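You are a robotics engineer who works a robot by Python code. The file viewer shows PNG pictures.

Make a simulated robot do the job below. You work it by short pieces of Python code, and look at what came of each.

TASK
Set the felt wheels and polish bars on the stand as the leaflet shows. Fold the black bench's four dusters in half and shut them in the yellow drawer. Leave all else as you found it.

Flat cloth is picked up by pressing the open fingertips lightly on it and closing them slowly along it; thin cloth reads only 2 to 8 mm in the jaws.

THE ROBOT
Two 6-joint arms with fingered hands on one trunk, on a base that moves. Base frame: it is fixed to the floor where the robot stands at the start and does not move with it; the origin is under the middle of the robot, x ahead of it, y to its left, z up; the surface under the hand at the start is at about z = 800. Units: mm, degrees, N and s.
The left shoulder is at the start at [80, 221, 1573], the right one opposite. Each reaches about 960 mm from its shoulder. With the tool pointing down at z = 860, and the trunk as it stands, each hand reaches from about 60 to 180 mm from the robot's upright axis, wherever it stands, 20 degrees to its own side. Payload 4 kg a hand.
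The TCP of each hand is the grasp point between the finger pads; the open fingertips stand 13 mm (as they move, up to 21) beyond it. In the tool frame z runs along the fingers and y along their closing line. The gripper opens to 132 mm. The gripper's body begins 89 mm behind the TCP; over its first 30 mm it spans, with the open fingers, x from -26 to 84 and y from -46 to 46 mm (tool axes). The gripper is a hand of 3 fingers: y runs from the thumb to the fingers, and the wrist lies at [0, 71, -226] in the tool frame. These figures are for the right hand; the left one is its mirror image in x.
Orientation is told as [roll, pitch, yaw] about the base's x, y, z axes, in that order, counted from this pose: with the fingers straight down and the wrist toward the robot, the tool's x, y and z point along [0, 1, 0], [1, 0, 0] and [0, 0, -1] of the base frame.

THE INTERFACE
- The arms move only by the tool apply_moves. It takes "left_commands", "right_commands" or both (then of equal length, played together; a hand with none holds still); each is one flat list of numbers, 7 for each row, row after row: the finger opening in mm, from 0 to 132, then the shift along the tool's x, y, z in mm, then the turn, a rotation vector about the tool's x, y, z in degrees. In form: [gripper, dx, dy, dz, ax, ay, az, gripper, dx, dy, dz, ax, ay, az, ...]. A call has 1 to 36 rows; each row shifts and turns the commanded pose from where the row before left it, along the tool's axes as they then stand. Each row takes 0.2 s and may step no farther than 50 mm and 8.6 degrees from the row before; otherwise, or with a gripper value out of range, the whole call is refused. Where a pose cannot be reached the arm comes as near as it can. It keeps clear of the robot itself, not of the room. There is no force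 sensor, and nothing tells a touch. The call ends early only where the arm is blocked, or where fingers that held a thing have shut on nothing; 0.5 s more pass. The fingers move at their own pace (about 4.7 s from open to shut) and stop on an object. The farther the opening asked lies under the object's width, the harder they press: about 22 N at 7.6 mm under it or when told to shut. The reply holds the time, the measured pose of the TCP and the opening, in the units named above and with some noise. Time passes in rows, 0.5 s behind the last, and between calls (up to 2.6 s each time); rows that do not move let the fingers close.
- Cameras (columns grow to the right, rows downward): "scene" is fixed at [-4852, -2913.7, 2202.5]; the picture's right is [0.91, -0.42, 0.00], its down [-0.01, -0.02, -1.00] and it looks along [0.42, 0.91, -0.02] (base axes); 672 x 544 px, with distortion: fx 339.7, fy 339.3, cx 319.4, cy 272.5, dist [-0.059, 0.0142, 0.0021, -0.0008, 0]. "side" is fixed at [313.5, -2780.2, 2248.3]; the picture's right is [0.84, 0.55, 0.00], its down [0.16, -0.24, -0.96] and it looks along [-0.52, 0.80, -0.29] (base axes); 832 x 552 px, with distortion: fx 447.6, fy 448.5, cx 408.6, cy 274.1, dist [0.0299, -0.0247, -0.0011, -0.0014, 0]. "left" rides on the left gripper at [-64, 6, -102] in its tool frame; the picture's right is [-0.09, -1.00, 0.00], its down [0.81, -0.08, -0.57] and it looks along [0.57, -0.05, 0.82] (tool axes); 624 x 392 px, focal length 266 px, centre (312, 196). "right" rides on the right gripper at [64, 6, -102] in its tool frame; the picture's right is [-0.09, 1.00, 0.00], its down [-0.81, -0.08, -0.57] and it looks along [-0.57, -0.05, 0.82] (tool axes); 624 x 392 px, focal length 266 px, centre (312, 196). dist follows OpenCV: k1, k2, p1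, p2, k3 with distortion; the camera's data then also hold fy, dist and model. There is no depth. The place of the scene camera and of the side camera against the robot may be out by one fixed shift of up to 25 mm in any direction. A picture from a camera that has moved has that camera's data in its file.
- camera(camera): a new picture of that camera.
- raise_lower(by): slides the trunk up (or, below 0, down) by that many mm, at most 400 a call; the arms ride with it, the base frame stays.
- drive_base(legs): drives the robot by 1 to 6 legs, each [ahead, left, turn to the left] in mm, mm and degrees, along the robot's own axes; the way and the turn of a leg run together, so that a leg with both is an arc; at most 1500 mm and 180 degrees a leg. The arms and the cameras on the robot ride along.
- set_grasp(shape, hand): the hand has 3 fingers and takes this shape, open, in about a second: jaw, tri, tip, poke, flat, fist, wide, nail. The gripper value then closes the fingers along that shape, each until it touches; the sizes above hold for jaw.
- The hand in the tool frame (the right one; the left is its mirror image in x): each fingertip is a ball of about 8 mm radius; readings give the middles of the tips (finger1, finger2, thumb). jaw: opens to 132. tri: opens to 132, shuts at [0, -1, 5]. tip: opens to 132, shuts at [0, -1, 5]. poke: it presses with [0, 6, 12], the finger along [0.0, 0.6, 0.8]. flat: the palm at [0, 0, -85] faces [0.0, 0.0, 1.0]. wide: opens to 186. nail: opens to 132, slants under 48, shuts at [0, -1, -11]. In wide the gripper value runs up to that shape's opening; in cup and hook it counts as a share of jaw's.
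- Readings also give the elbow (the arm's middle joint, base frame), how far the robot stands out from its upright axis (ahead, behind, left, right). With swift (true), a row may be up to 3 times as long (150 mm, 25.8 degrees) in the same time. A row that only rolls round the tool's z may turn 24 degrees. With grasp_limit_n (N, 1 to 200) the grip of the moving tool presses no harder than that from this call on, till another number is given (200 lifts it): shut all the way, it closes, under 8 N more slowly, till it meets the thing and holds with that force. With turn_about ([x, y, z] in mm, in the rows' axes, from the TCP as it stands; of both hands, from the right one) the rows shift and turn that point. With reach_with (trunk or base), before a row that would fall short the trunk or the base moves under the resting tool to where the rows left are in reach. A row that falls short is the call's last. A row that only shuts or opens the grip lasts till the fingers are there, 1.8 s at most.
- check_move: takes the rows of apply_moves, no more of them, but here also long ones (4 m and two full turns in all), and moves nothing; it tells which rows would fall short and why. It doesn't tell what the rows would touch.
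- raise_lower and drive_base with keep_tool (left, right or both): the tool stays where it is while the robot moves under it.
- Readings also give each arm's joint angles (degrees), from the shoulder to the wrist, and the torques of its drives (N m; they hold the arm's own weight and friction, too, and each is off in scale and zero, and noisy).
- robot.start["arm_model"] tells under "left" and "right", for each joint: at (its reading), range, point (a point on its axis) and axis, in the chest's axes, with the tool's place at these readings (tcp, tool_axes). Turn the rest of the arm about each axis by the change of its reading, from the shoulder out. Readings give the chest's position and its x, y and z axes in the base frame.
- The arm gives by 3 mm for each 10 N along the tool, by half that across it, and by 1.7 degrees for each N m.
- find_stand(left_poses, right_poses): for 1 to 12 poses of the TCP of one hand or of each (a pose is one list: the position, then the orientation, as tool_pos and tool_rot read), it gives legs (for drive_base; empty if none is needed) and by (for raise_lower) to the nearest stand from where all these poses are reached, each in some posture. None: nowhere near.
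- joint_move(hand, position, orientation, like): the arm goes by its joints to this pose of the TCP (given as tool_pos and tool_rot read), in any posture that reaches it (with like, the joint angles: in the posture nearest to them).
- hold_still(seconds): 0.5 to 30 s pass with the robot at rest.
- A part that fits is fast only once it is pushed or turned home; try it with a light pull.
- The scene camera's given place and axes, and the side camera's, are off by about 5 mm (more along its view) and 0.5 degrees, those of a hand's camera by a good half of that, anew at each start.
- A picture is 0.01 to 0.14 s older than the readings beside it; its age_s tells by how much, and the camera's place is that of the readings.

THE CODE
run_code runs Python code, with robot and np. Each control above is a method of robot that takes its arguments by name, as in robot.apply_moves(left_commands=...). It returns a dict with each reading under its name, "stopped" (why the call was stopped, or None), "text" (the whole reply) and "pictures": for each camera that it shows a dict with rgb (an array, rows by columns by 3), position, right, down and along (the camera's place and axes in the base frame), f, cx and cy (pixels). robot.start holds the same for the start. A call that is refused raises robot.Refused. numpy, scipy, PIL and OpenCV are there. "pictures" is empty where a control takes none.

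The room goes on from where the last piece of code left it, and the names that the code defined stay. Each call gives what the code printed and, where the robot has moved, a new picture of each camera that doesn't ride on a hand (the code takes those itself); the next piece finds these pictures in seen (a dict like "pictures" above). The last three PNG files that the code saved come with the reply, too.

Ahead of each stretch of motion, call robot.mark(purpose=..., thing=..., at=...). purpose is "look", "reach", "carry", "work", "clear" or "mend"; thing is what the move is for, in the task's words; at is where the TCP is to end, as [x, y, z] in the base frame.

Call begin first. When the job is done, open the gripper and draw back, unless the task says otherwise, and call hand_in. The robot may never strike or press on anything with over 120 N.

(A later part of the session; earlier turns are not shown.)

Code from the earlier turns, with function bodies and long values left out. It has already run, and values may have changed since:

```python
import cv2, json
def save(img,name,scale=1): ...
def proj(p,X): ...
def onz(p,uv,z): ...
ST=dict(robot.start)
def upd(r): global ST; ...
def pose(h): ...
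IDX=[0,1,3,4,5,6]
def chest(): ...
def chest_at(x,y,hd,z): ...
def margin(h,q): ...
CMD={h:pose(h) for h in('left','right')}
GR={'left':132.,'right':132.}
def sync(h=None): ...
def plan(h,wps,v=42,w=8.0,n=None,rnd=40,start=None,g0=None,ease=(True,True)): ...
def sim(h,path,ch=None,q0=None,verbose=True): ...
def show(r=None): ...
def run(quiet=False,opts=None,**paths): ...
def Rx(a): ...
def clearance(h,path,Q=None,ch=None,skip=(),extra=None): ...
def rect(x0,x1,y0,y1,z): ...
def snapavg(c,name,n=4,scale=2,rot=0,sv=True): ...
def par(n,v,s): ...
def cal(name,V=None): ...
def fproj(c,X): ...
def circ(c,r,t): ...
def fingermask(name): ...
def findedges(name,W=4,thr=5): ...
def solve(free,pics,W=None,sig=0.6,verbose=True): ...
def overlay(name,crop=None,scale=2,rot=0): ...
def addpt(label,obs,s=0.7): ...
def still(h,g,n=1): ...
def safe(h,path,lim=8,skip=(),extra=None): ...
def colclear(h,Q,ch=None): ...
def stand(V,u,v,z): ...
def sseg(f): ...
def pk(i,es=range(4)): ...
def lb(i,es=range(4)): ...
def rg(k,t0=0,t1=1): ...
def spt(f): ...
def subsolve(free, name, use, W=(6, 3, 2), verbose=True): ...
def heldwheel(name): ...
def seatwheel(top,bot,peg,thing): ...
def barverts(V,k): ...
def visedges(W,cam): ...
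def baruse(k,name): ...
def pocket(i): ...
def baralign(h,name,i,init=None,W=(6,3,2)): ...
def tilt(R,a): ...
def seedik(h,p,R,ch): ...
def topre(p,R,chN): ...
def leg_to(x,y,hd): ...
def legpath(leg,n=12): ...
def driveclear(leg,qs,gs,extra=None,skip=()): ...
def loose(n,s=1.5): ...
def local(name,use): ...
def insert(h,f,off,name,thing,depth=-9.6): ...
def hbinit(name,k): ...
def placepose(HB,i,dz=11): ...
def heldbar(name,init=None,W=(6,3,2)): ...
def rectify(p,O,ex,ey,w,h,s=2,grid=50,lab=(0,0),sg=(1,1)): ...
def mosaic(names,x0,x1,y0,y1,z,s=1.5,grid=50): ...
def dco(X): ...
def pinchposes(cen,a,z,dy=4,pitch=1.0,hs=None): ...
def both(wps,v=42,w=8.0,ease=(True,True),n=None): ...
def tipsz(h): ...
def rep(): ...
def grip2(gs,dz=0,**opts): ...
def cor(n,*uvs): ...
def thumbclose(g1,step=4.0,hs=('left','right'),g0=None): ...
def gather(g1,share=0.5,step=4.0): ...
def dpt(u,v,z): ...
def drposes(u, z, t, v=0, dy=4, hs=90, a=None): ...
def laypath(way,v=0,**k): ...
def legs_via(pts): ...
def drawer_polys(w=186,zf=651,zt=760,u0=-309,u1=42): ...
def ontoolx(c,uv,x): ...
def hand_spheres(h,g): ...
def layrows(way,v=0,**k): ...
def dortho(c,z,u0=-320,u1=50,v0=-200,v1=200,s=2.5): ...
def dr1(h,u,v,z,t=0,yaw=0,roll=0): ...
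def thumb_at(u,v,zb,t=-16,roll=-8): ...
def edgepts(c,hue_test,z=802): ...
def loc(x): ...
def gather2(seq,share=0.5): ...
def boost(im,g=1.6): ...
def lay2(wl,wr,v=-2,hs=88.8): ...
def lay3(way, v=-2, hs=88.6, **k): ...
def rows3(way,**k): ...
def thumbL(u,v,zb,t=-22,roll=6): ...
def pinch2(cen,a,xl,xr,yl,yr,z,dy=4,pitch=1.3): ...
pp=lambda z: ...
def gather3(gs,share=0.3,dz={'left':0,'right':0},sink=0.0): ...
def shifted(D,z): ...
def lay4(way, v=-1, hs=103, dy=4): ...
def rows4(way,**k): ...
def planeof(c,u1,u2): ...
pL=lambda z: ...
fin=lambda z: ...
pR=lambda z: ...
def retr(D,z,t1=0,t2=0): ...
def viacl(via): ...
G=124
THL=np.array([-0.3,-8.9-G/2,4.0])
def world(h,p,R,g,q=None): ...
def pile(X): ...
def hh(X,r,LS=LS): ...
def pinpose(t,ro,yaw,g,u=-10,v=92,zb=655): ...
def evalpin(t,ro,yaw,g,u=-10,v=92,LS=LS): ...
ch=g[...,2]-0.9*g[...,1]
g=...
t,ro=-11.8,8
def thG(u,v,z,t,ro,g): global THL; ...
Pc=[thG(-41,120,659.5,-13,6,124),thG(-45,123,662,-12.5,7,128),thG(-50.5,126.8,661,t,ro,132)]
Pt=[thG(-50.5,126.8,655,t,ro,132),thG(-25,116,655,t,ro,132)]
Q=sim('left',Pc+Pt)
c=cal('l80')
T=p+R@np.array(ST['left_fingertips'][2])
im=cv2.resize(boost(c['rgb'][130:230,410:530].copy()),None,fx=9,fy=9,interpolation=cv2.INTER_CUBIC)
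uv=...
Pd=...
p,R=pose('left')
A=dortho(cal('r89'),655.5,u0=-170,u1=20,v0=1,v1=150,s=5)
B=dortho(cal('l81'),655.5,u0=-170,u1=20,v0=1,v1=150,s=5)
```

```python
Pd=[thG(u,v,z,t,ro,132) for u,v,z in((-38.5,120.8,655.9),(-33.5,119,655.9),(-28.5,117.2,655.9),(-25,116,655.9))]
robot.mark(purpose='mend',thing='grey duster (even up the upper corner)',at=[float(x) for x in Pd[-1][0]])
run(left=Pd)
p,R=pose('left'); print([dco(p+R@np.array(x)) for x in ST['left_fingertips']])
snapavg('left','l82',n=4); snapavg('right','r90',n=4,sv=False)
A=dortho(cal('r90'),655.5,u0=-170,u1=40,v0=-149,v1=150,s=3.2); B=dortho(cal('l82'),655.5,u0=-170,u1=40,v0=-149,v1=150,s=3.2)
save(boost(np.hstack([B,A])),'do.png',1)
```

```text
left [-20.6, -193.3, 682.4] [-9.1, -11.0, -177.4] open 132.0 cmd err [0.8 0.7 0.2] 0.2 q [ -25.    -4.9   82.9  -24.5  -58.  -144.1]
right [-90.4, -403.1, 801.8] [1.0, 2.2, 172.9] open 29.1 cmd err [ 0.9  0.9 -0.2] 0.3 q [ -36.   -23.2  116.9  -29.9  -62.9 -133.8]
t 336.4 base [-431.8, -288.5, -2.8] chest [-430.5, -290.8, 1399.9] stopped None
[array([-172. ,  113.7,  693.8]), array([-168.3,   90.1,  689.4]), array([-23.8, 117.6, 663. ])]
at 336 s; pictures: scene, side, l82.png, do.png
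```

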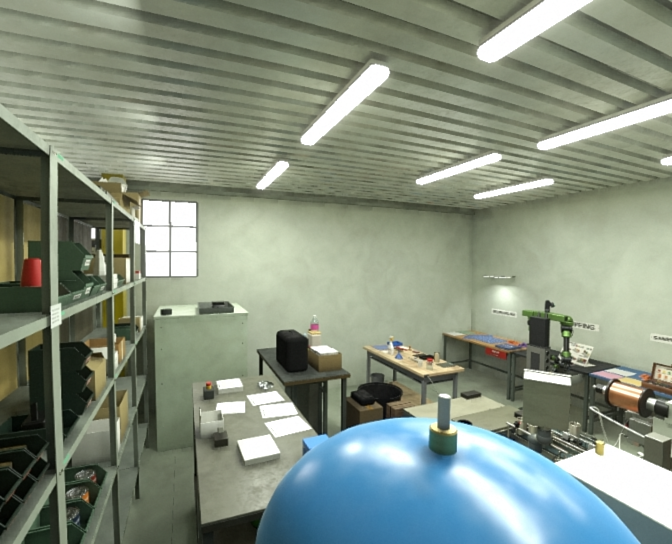

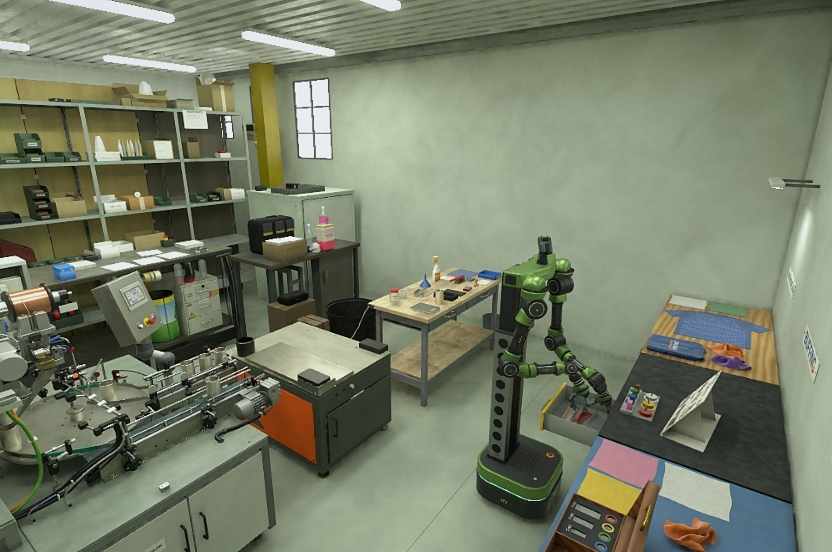

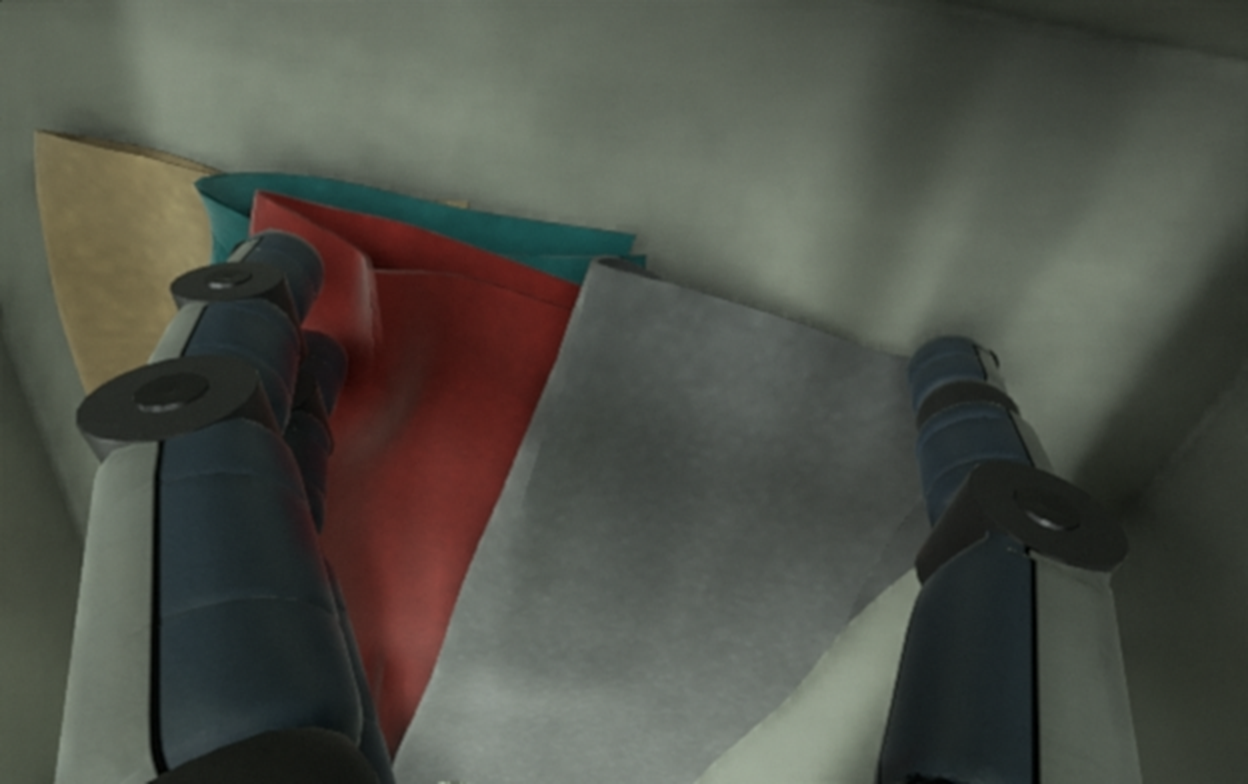

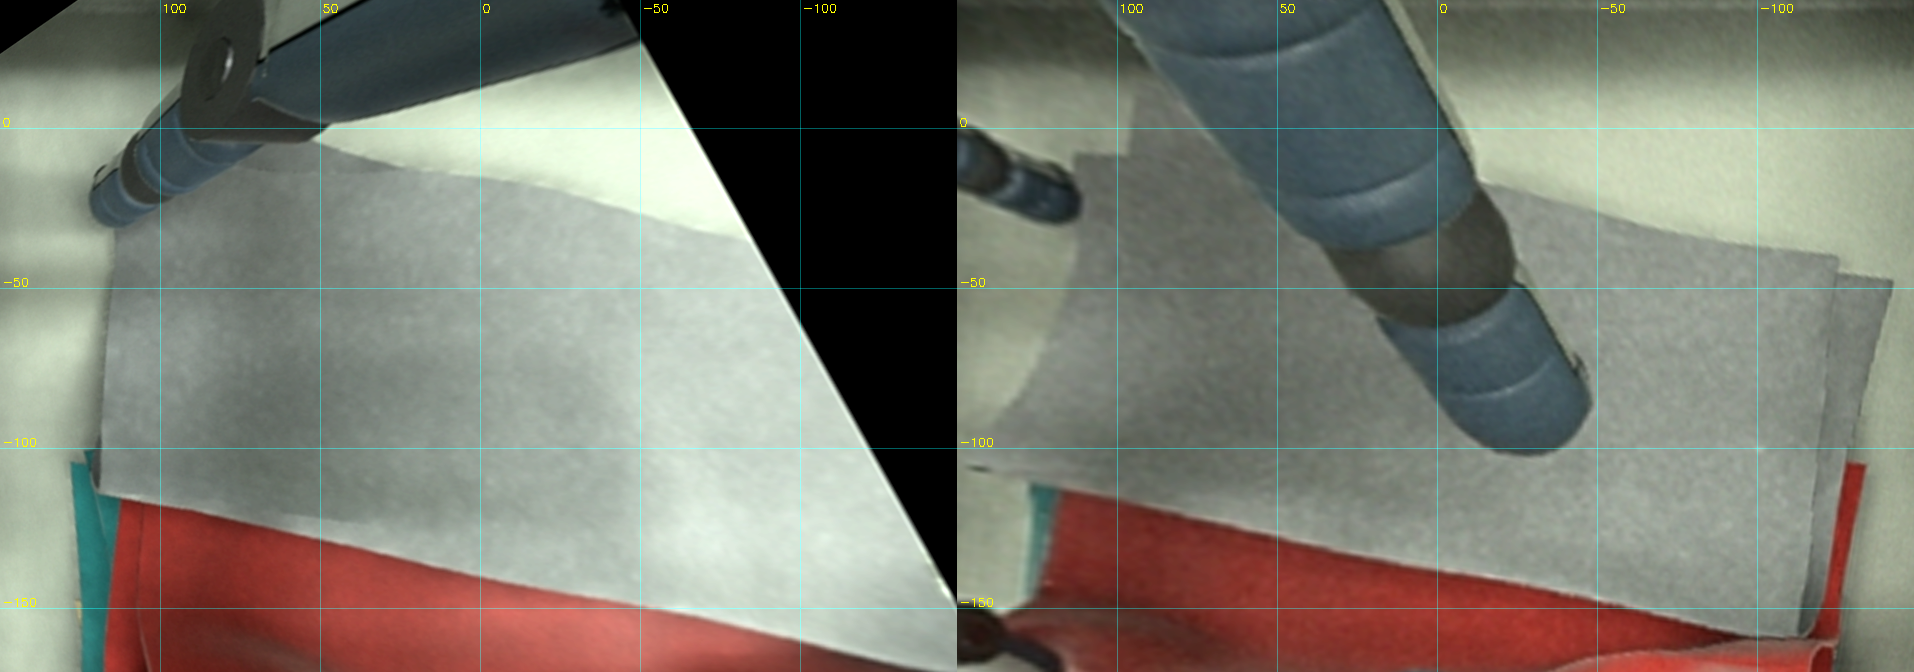

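```python
Pd=[thG(u,v,z,t,ro,132) for u,v,z in((-25.3,116,659),(-28,116,666),(-36,116,676))]
robot.mark(purpose='clear',thing='grey duster',at=[float(x) for x in Pd[-1][0]])
run(left=Pd)
snapavg('left','l83',n=4); snapavg('right','r91',n=4,sv=False)
A=dortho(cal('r91'),655.5,u0=-170,u1=40,v0=-149,v1=150,s=3.2); B=dortho(cal('l83'),655.5,u0=-170,u1=40,v0=-149,v1=150,s=3.2)
save(boost(np.hstack([B,A])),'do.png',1)
```

```text
left [-31.7, -192.6, 701.0] [-9.1, -11.2, -177.5] open 132.0 cmd err [ 0.7  0.8 -1.3] 0.2 q [ -25.7   -7.2   88.4  -23.8  -61.4 -145. ]
right [-90.5, -403.0, 801.9] [1.0, 2.2, 172.8] open 29.1 cmd err [ 0.8  1.  -0.1] 0.2 q [ -36.   -23.2  116.9  -29.9  -62.9 -133.8]
t 337.4 base [-431.8, -288.5, -2.8] chest [-430.6, -290.6, 1399.9] stopped None
at 337 s; pictures: scene, side, l83.png, do.png
```

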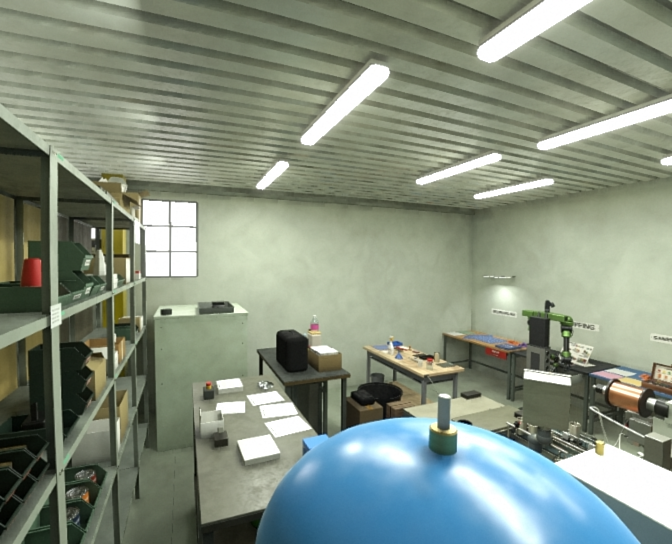

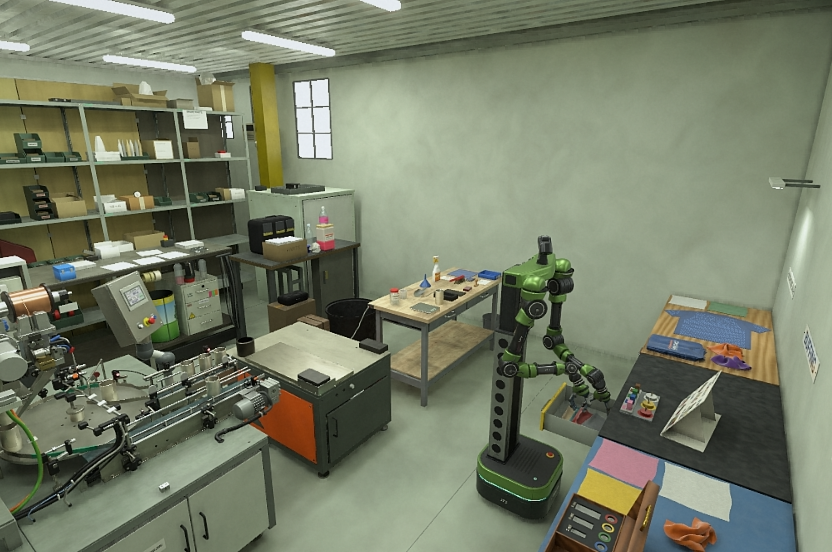

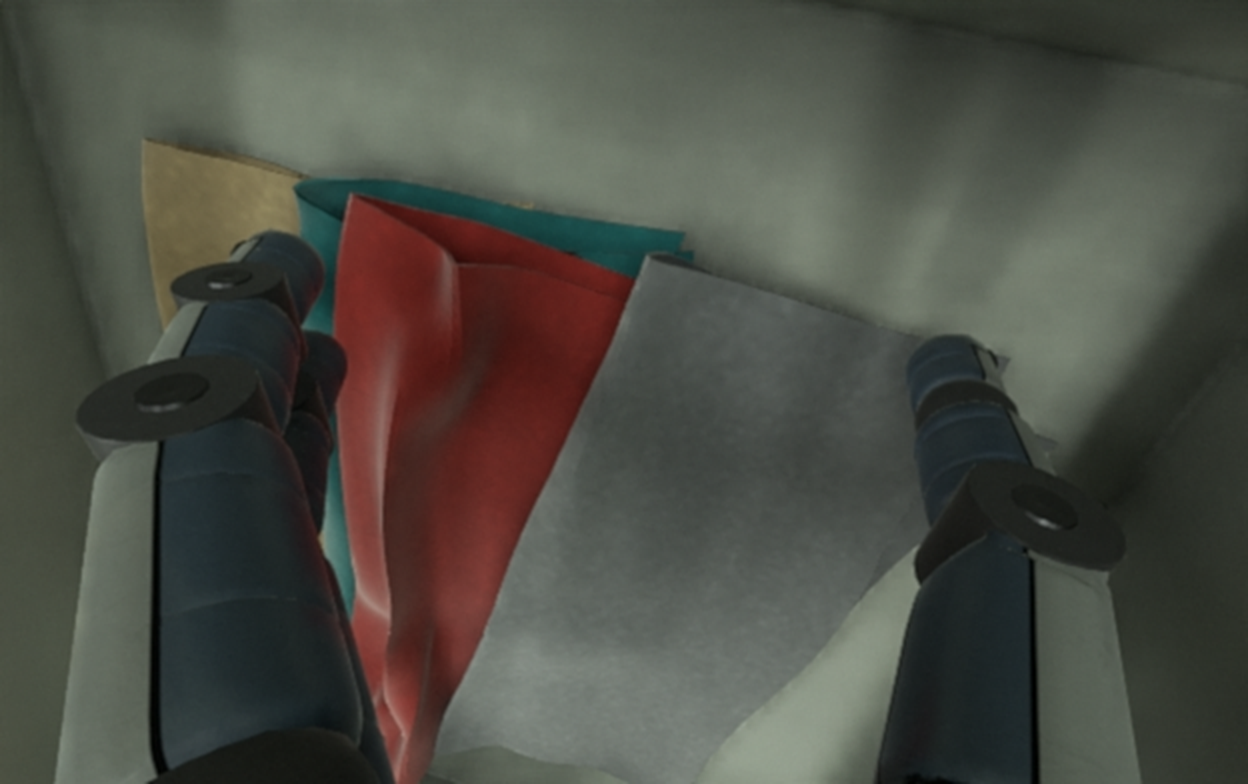

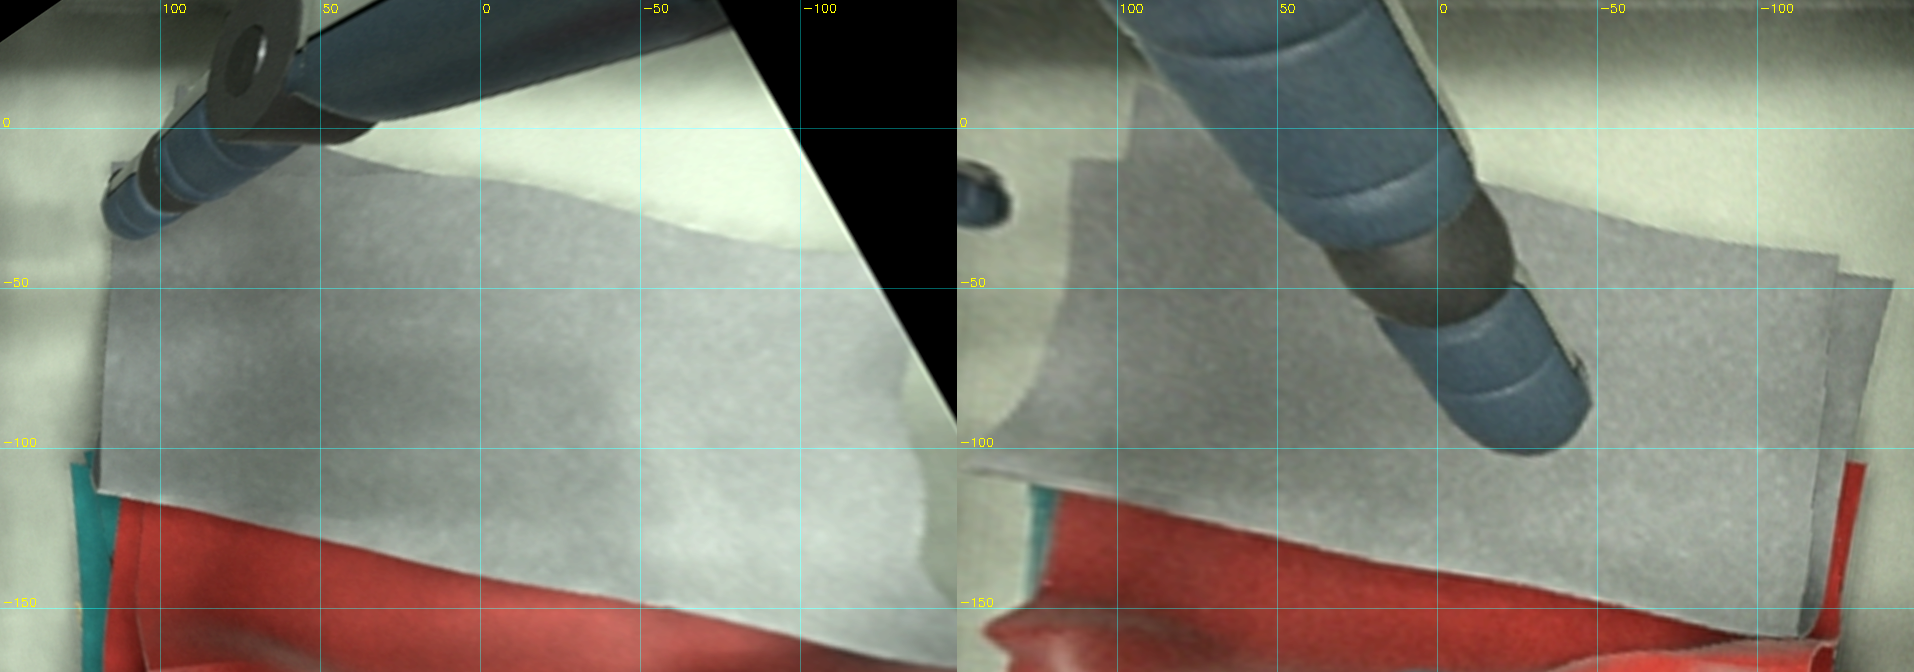

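```python
c=cal('l83'); ch=c['rgb'].astype(float); ch=ch[...,2]-0.9*ch[...,1]
for col in(420,430,440,448):
    pr=cv2.GaussianBlur(ch,(3,1),0)[145:172,col]; d=np.diff(pr); k=int(np.argmax(d)); print(col,dco(onz(c,(col,145+k+0.5),656)))
Pd=[thG(u,v,z,t,ro,132) for u,v,z in((-42,116.6,671),(-47,117,663),(-48,117,658),(-48,117,656),(-45.5,116.1,655.9),(-40,114.2,655.9),(-34,112.1,655.9),(-28.5,110.2,655.9),(-25,109,655.9))]
Q=sim('left',Pd); print(clearance('left',Pd,Q,chest()))
robot.mark(purpose='mend',thing='grey duster (even up the upper corner)',at=[float(x) for x in Pd[-1][0]])
run(left=Pd)
snapavg('left','l84',n=4); snapavg('right','r92',n=4,sv=False)
A=dortho(cal('r92'),655.5,u0=-170,u1=40,v0=-149,v1=150,s=3.2); B=dortho(cal('l84'),655.5,u0=-170,u1=40,v0=-149,v1=150,s=3.2)
save(boost(np.hstack([B,A])),'do.png',1)
```

```text
420 [-57.5 116.5 656. ]
430 [-51.8 116.2 656. ]
440 [-45.9 115.3 656. ]
448 [-41.3 114.7 656. ]
left rows 9 err 0.0 margin 27.8 jump 1.1 q [ -26.1   -4.2   82.1  -24.7  -58.4 -143. ]
{'dfloor': (1, 4, 14), 'table': (11, 8, 21), 'dL': (24, 3, 24)}
left [-21.2, -200.2, 681.6] [-9.1, -11.1, -177.4] open 131.4 cmd err [ 0.6  0.8 -0.6] 0.2 q [ -26.    -4.4   82.3  -24.8  -58.4 -143. ]
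right [-90.3, -403.1, 801.8] [1.0, 2.2, 172.9] open 29.1 cmd err [ 1.   0.9 -0.2] 0.3 q [ -36.   -23.2  116.9  -29.9  -62.9 -133.8]
t 339.6 base [-431.8, -288.5, -2.8] chest [-430.3, -290.8, 1399.9] stopped None
at 340 s; pictures: scene, side, l84.png, do.png
```

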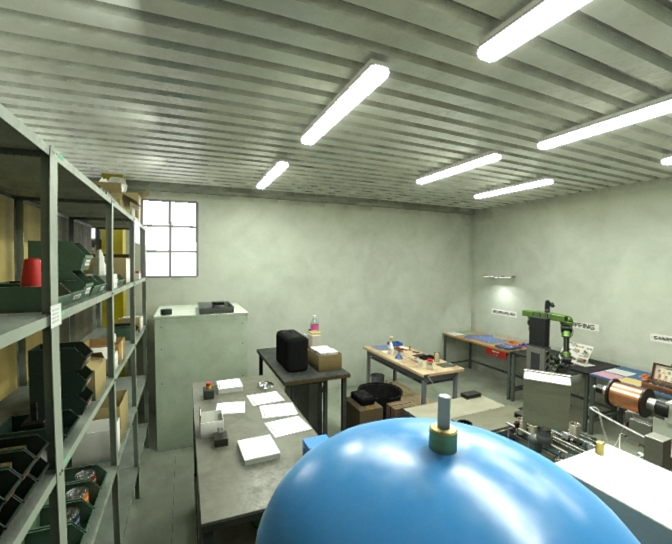

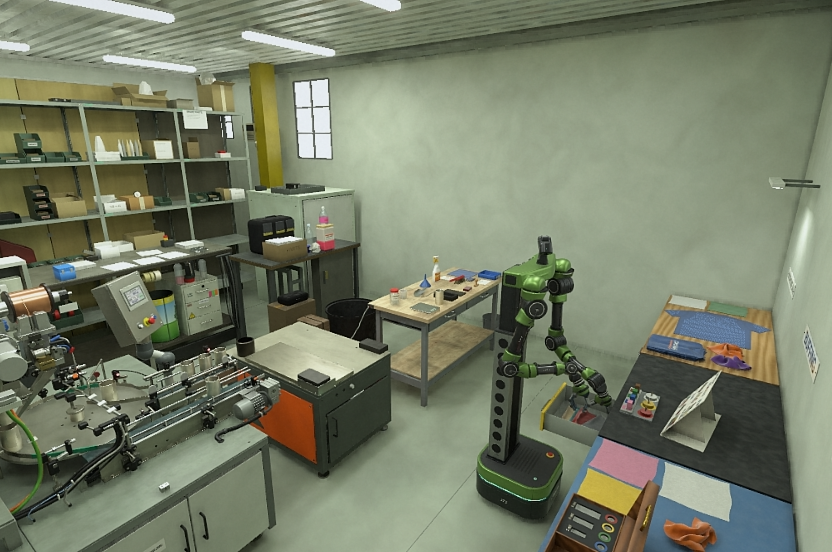

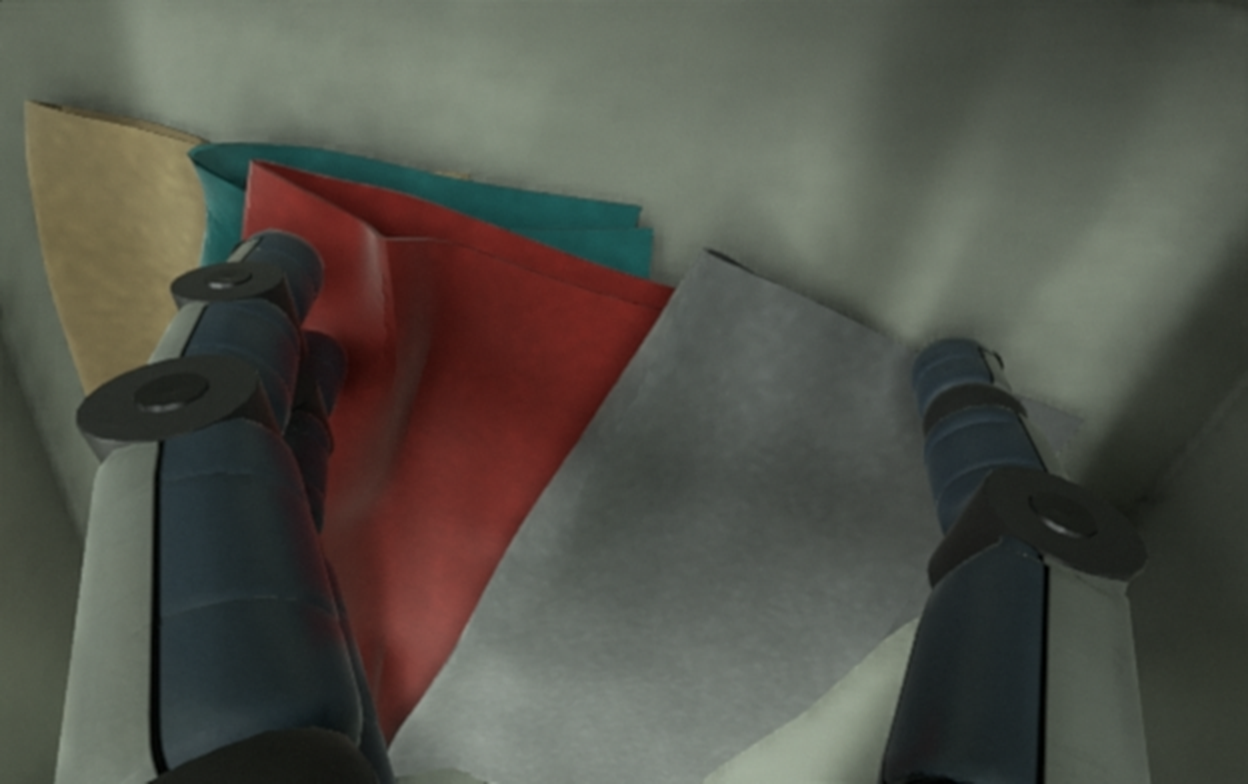

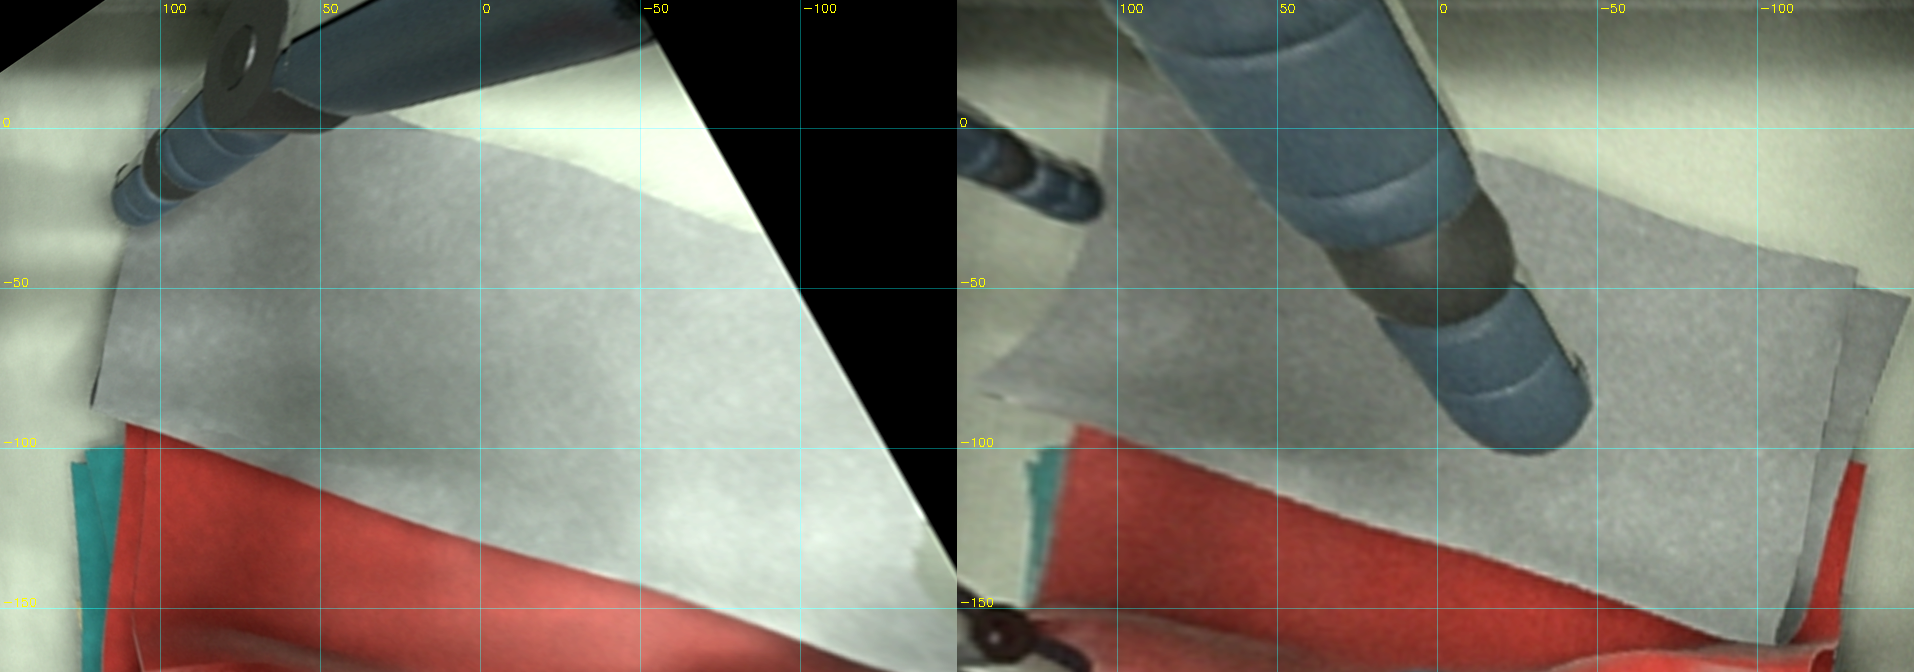

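```python
tH=32; VH=-20
def hp(u,z,t=tH,v=VH): return dr1('right',u,v,z,t,-2,0)
for D in(150,180,210):
    print('D',D)
    Wl=[(*thG(-27,109,666,t,ro,132),4),(*dr1('left',-135,112,760,-4,3,6),132,40),(*dr1('left',-150,205,870,5,0,0),132,0)]
    Wr=[(*dr1('right',-160,-95,806,10,-5,0),30,20),(*hp(-392+D,810,26,-35),34,0)]
    Pq=both({'left':Wl,'right':Wr},v=26,w=5)
    Qs={h:sim(h,Pq[h]) for h in Pq}
    for h in Pq: print('  ',clearance(h,Pq[h],Qs[h],chest()),round(colclear(h,Qs[h]).min()))
    print('   hand-hand',min(hh(*world('right',*a,qa),LS=[world('left',*b2,qb)]) for a,qa,b2,qb in zip(Pq['right'],Qs['right'],Pq['left'],Qs['left'])))
    B2=dpt(-500-D,-10,0); leg=leg_to(B2[0],B2[1],ST['robot x, y, heading'][2])
    print('   drive',leg,driveclear(leg,{h:Qs[h][-1] for h in Qs},{'left':132,'right':34}))
    ch2=chest_at(B2[0],B2[1],ST['robot x, y, heading'][2],1400)
    Pp=plan('right',[(*hp(-384,715),34,20),(*hp(-372,683),34,0)],start=hp(-392,810,26,-35),g0=34,v=25)
    Pq2=plan('right',[(*hp(-42,683),10,0)],start=hp(-372,683),g0=10,v=25)
    Q=sim('right',Pp+Pq2,ch2,Qs['right'][-1]); print('   ',clearance('right',Pp,Q[:len(Pp)],ch2),clearance('right',Pq2,Q[len(Pp):],ch2,skip=('dfront','dL','dR','dfloor','handle')),round(colclear('right',Q,ch2).min()),Q[len(Pp)-1][IDX])
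```

```text
D 150
left rows 10 err 23.6 margin 0.0 jump 7.9 q [  -1.9  -30.8  132.2   -1.4  -56.5 -172. ]
right rows 10 err 0.0 margin 21.9 jump 7.4 q [-85.1 -27.2 112.2 -66.3 -85.1 -85.8]
   {'table': (12, 0, 32), 'dfloor': (14, 0, 14), 'dL': (38, 0, 24)} 117
   {'dfront': (49, 9, 30)} 146
   hand-hand 74.66377822224041
   drive [-148.4328530713174, 1.1837018323550557, 0.0] {'rightdfront': 21}
right rows 22 err 0.0 margin 19.6 jump 6.2 q [ -30.9   15.5   42.8 -107.1  -32.5  -57.6]
    {'dfront': (3, 6, 29), 'handle': (9, 5, 14), 'dfloor': (44, 6, 14)} {'table': (23, 14, 29)} 138 [-84.7 -16.8  78.9 -75.4 -78.7 -63. ]
D 180
left rows 10 err 23.6 margin 0.0 jump 7.9 q [  -1.9  -30.8  132.2   -1.4  -56.5 -172. ]
right rows 10 err 0.0 margin 29.4 jump 6.2 q [-76.7 -26.5 111.8 -66.4 -77.5 -89.4]
   {'table': (12, 0, 32), 'dfloor': (14, 0, 14), 'dL': (38, 0, 24)} 117
   {} 166
   hand-hand 74.84918954122725
   drive [-178.43171076324248, 1.4454978973062431, 0.0] {'rightdfront': 21}
right rows 22 err 0.0 margin 27.7 jump 8.0 q [ -28.8   22.6   31.3 -115.5  -32.5  -49. ]
    {'dfront': (3, 6, 29), 'handle': (9, 5, 14), 'dfloor': (44, 6, 14)} {'table': (23, 14, 29)} 164 [-76.8 -16.1  78.4 -78.6 -71.9 -64.8]
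D 210
left rows 10 err 23.6 margin 0.0 jump 7.9 q [  -1.9  -30.8  132.2   -1.4  -56.5 -172. ]
right rows 10 err 0.0 margin 29.4 jump 5.3 q [-68.8 -25.2 111.  -66.  -70.5 -93.2]
   {'table': (12, 0, 32), 'dfloor': (14, 0, 14), 'dL': (38, 0, 24)} 117
   {} 166
   hand-hand 74.8496447814756
   drive [-208.43056845516767, 1.707293962257482, 0.0] {'rightdfront': 21}
right rows 22 err 9.4 margin 6.0 jump 21.3 q [ -27.    35.4    8.  -132.2  -36.6  -30.6]
    {'dfront': (3, 6, 29), 'handle': (9, 5, 14), 'dfloor': (44, 6, 14)} {'table': (23, 14, 29)} 164 [-69.4 -15.   77.5 -81.5 -65.5 -66.3]
at 340 s; pictures: none, as the robot has not moved
```

```python
tH=38; D=160
def hp(u,z,t=tH,v=VH): return dr1('right',u,v,z,t,-2,0)
Wl=[(*thG(-27,109,668,t,ro,132),4),(*dr1('left',-135,110,760,-3,3,6),132,40),(*dr1('left',-150,160,850,14,2,3),132,0)]
Wr=[(*dr1('right',-160,-95,806,10,-5,0),30,20),(*hp(-395+D,812,28,-35),32,0)]
Pq=both({'left':Wl,'right':Wr},v=24,w=5)
Qs={h:sim(h,Pq[h]) for h in Pq}; ok=True
for h in Pq:
    c=clearance(h,Pq[h],Qs[h],chest()); print('  ',c,round(colclear(h,Qs[h]).min())); ok&=min(v[0] for k,v in c.items() if k!='dfloor')>=10 and min(margin(h,q) for q in Qs[h])>4
d=min(hh(*world('right',*a,qa),LS=[world('left',*b2,qb)]) for a,qa,b2,qb in zip(Pq['right'],Qs['right'],Pq['left'],Qs['left'])); print('hand-hand',d)
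print([tuple(np.round(dco(p+R@[0,-75,4])).astype(int).tolist()) for p,R,g in Pq['left']])
assert ok and d>30
robot.mark(purpose='clear',thing='grey duster',at=[float(x) for x in Pq['left'][-1][0]])
run(**Pq)
snapavg('left','l85',n=5); snapavg('right','r93',n=5)
A=dortho(cal('l85'),656,v0=-199); B=dortho(cal('r93'),656,v0=-199); save(boost(np.hstack([A,B])),'do.png',1)
```

```text
left rows 9 err 0.0 margin 19.2 jump 7.5 q [ -23.1  -34.5  127.8  -30.1  -46.4 -145. ]
right rows 9 err 0.0 margin 22.2 jump 8.2 q [-84.8 -27.1 111.5 -68.3 -84.6 -85.1]
   {'table': (11, 0, 32), 'dfloor': (13, 0, 14), 'dL': (38, 0, 24)} 153
   {'dfront': (50, 8, 30)} 147
hand-hand 72.42955730536627
[(-27, 109, 676), (-37, 111, 700), (-48, 113, 724), (-56, 118, 750), (-62, 125, 776), (-67, 135, 801), (-70, 146, 827), (-74, 157, 853), (-76, 162, 864)]
left [-70.2, -138.3, 849.8] [-2.6, 14.1, 178.3] open 132.0 cmd err [ 0.8  0.8 -0.2] 0.3 q [ -22.8  -34.6  127.9  -30.   -46.4 -145.1]
right [-166.6, -328.3, 811.9] [-1.0, 28.1, 174.7] open 30.6 cmd err [ 0.5  0.6 -0.1] 0.3 q [-84.9 -27.  111.4 -68.5 -84.6 -85.2]
t 342.0 base [-431.8, -288.5, -2.8] chest [-431.1, -290.4, 1399.9] stopped None
at 342 s; pictures: scene, side, l85.png, r93.png, do.png
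```

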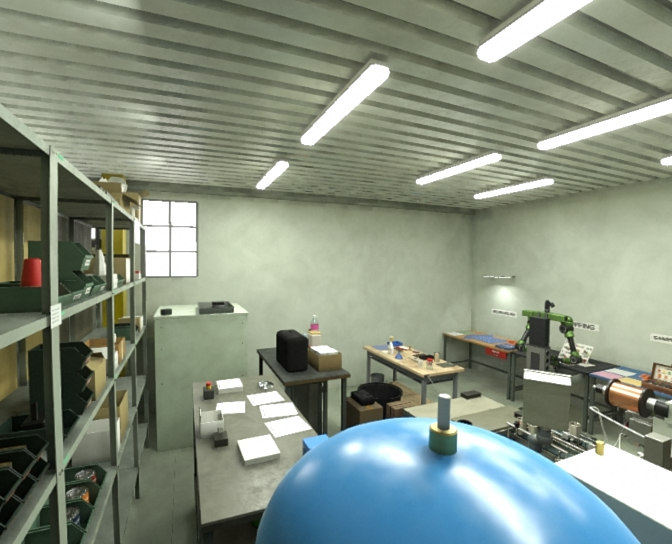

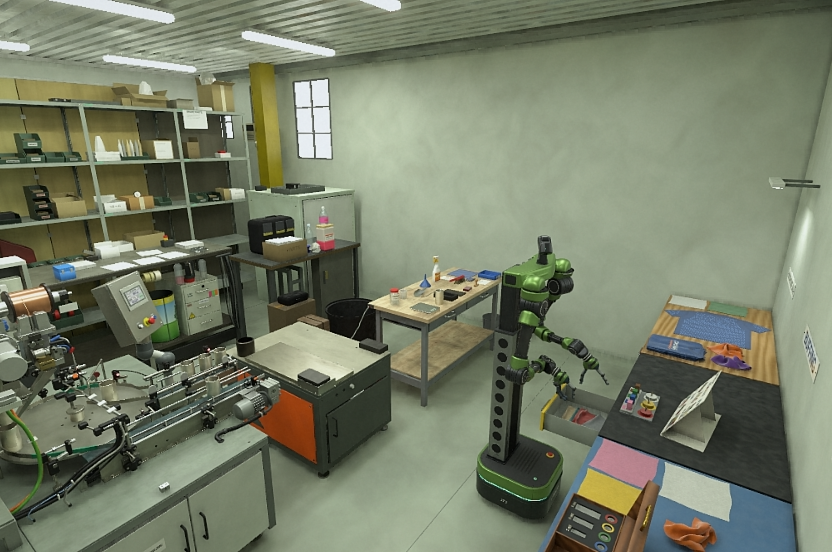

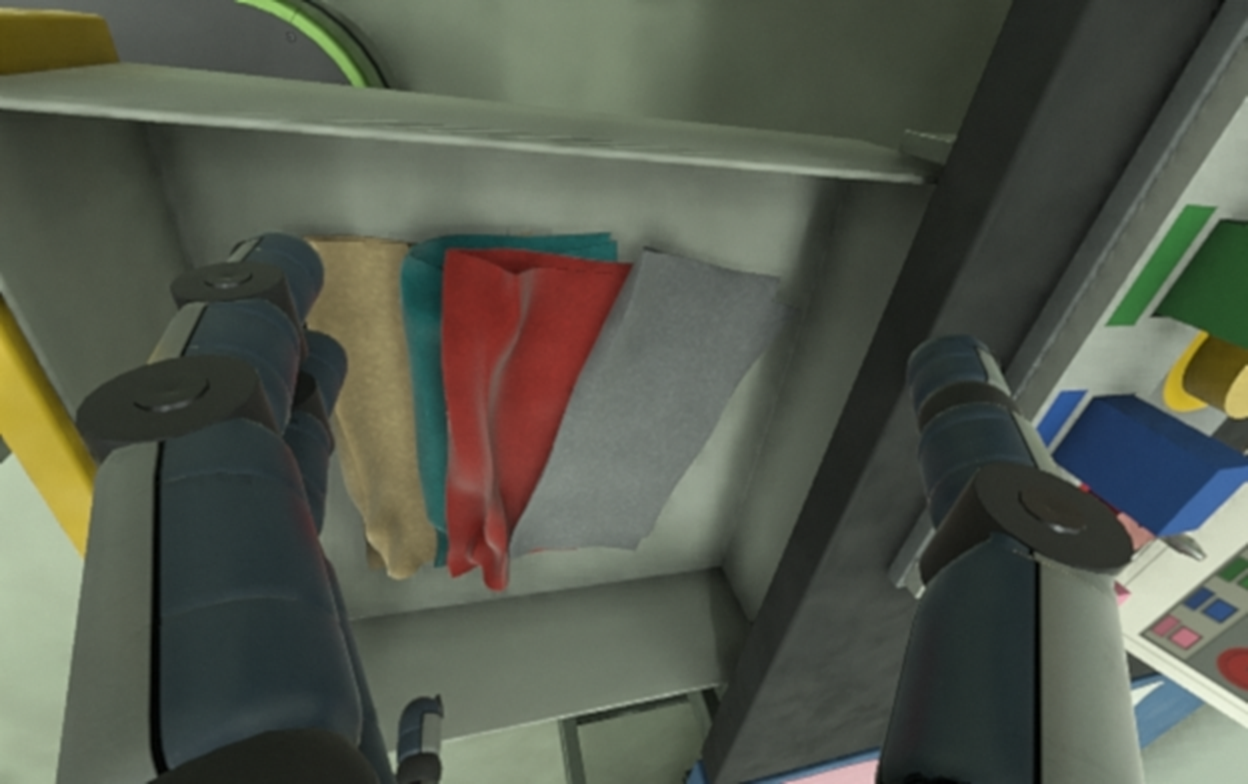

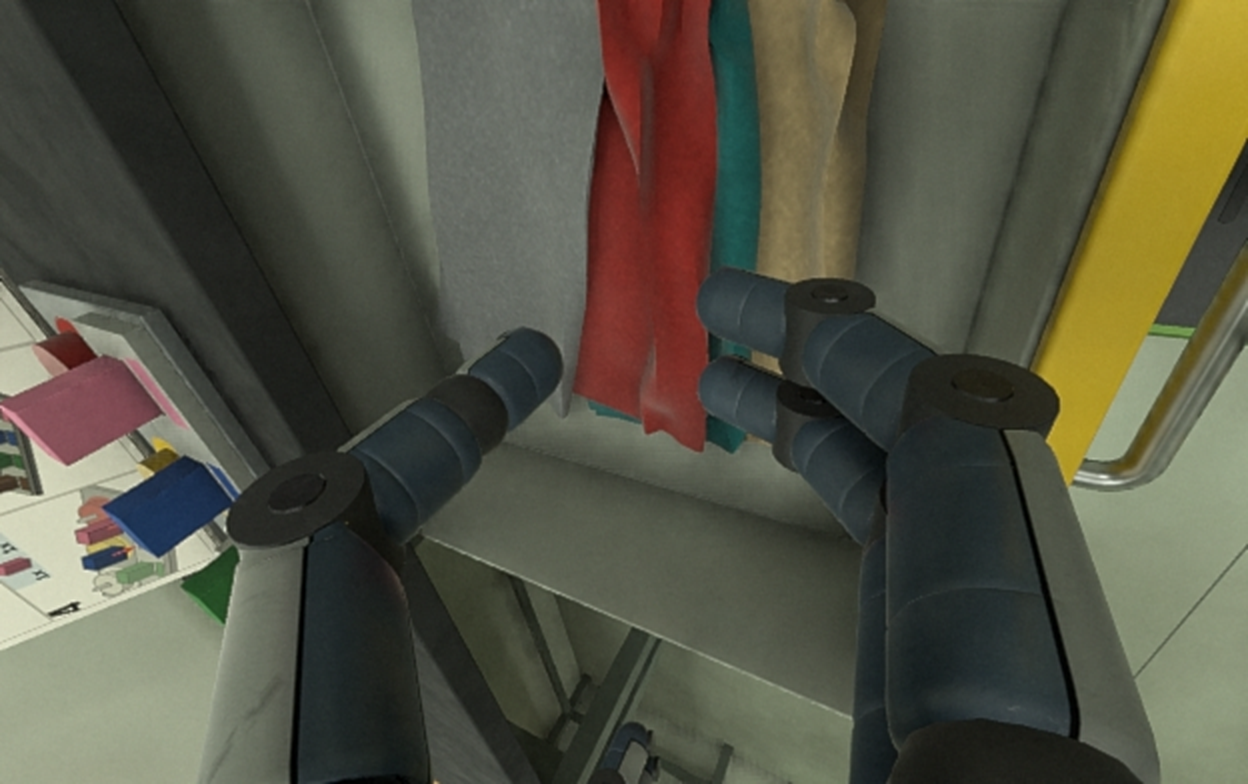

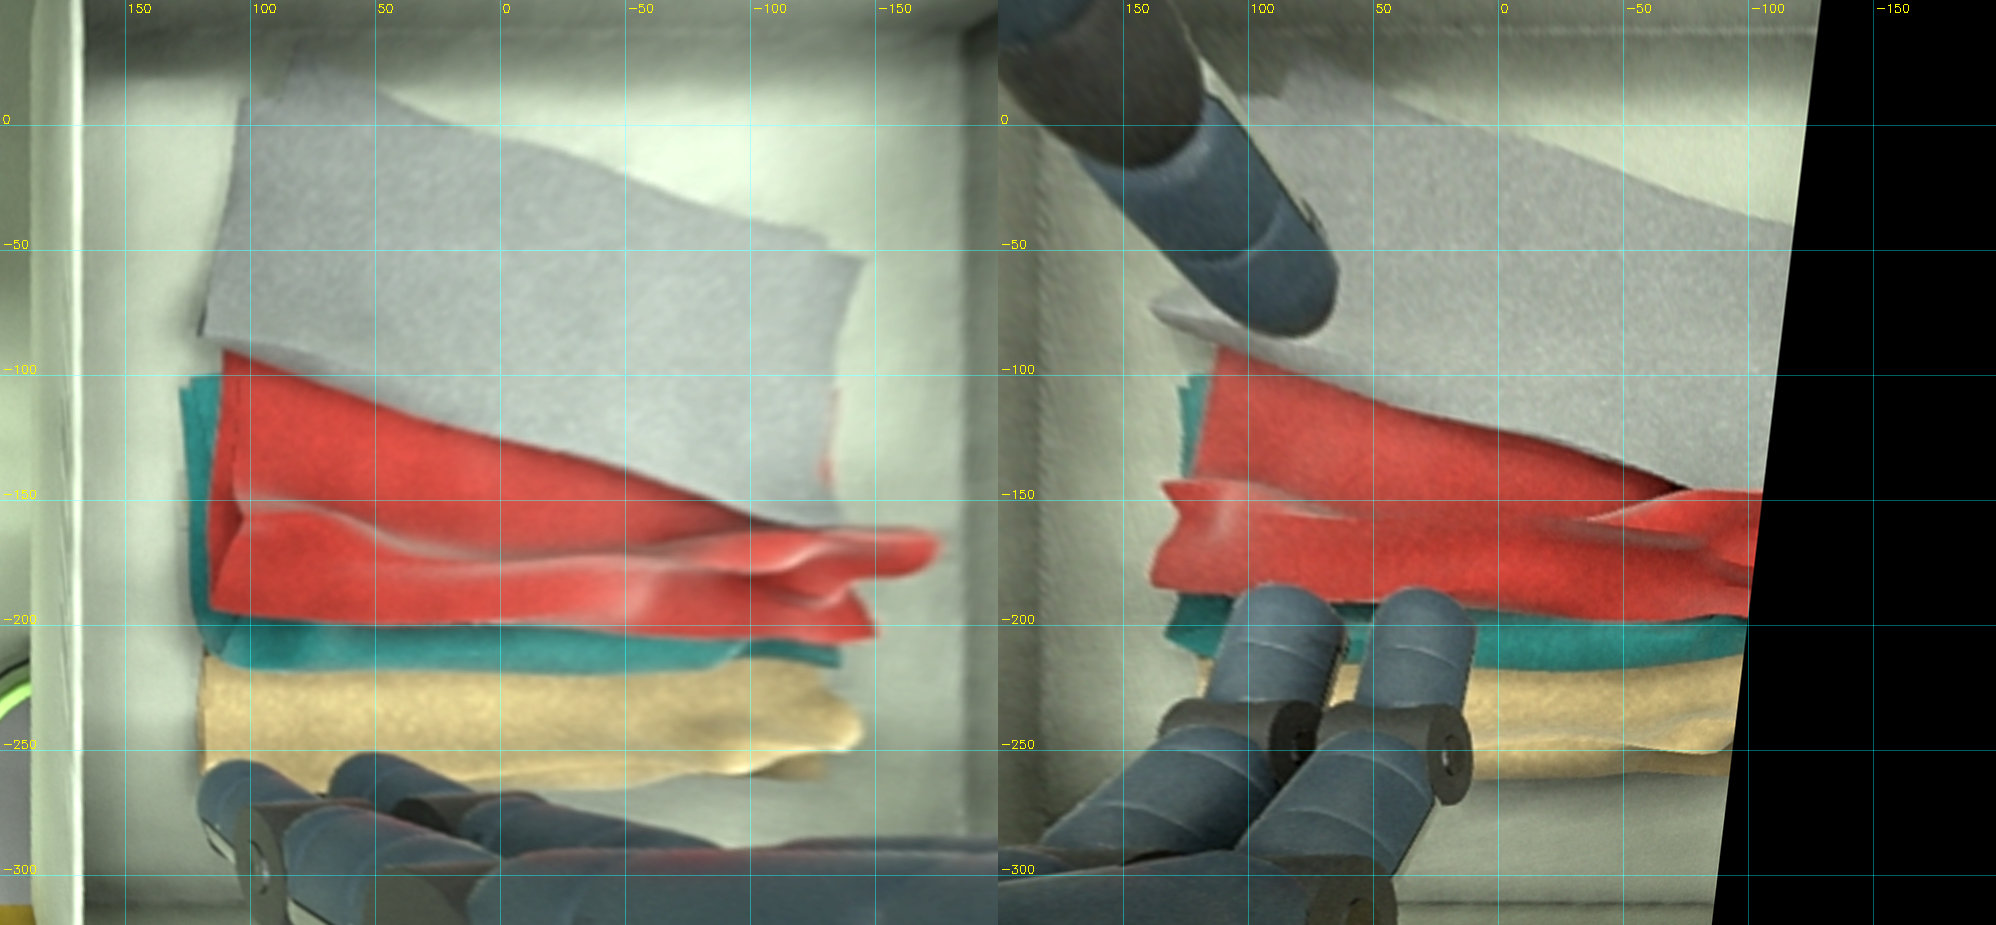

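```python
qs={h:np.array(ST[h+'_joint angles'],float) for h in('left','right')}
leg=[-160.0,0.0,0.0]; cl=driveclear(leg,qs,GR); print(cl)
assert min(cl.values())>=12
robot.mark(purpose='reach',thing='yellow drawer handle',at=[float(x) for x in hp(-372,683)[0]])
r=upd(robot.drive_base(legs=[leg])); print(r['stopped']); sync(); show(); print(dco(CMD['right'][0]))
snapavg('left','l86',n=3,sv=False); snapavg('right','r94',n=4,sv=False)
def drawh(n,u=-372,uf=-330):
    c=cal(n); im=cv2.resize(c['rgb'],None,fx=2,fy=2,interpolation=cv2.INTER_CUBIC)
    for a,b2,col in(((u,-70,688),(u,70,688),(255,0,0)),((uf,-204,765),(uf,204,765),(0,255,255)),((uf,-204,645),(uf,204,645),(0,255,255))):
        for s in np.linspace(0,1,25):
            X=dpt(*(np.array(a)*(1-s)+np.array(b2)*s))
            if (X-c['position'])@c['along']>20:
                uv=(proj(c,X)+0.5)*2; cv2.circle(im,(int(uv[0]),int(uv[1])),2,col,-1)
    save(im,n+'.png',1)
drawh('l86'); drawh('r94')
```

```text
{'rightdfront': 23, 'leftdfront': 53}
None
left [-225.1, -131.3, 850.2] [-2.6, 14.1, 178.0] open 132.0 cmd err [0. 0. 0.] 0.0 q [ -22.9  -34.6  127.9  -30.   -46.4 -145. ]
right [-322.1, -321.0, 812.0] [-1.0, 28.1, 174.5] open 30.6 cmd err [0. 0. 0.] 0.0 q [-84.9 -27.  111.5 -68.4 -84.5 -85.2]
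t 343.9 base [-588.6, -282.0, -3.1] chest [-587.0, -282.1, 1399.9] stopped None
[-390.2  -36.   812. ]
at 344 s; pictures: scene, side, l86.png, r94.png
```

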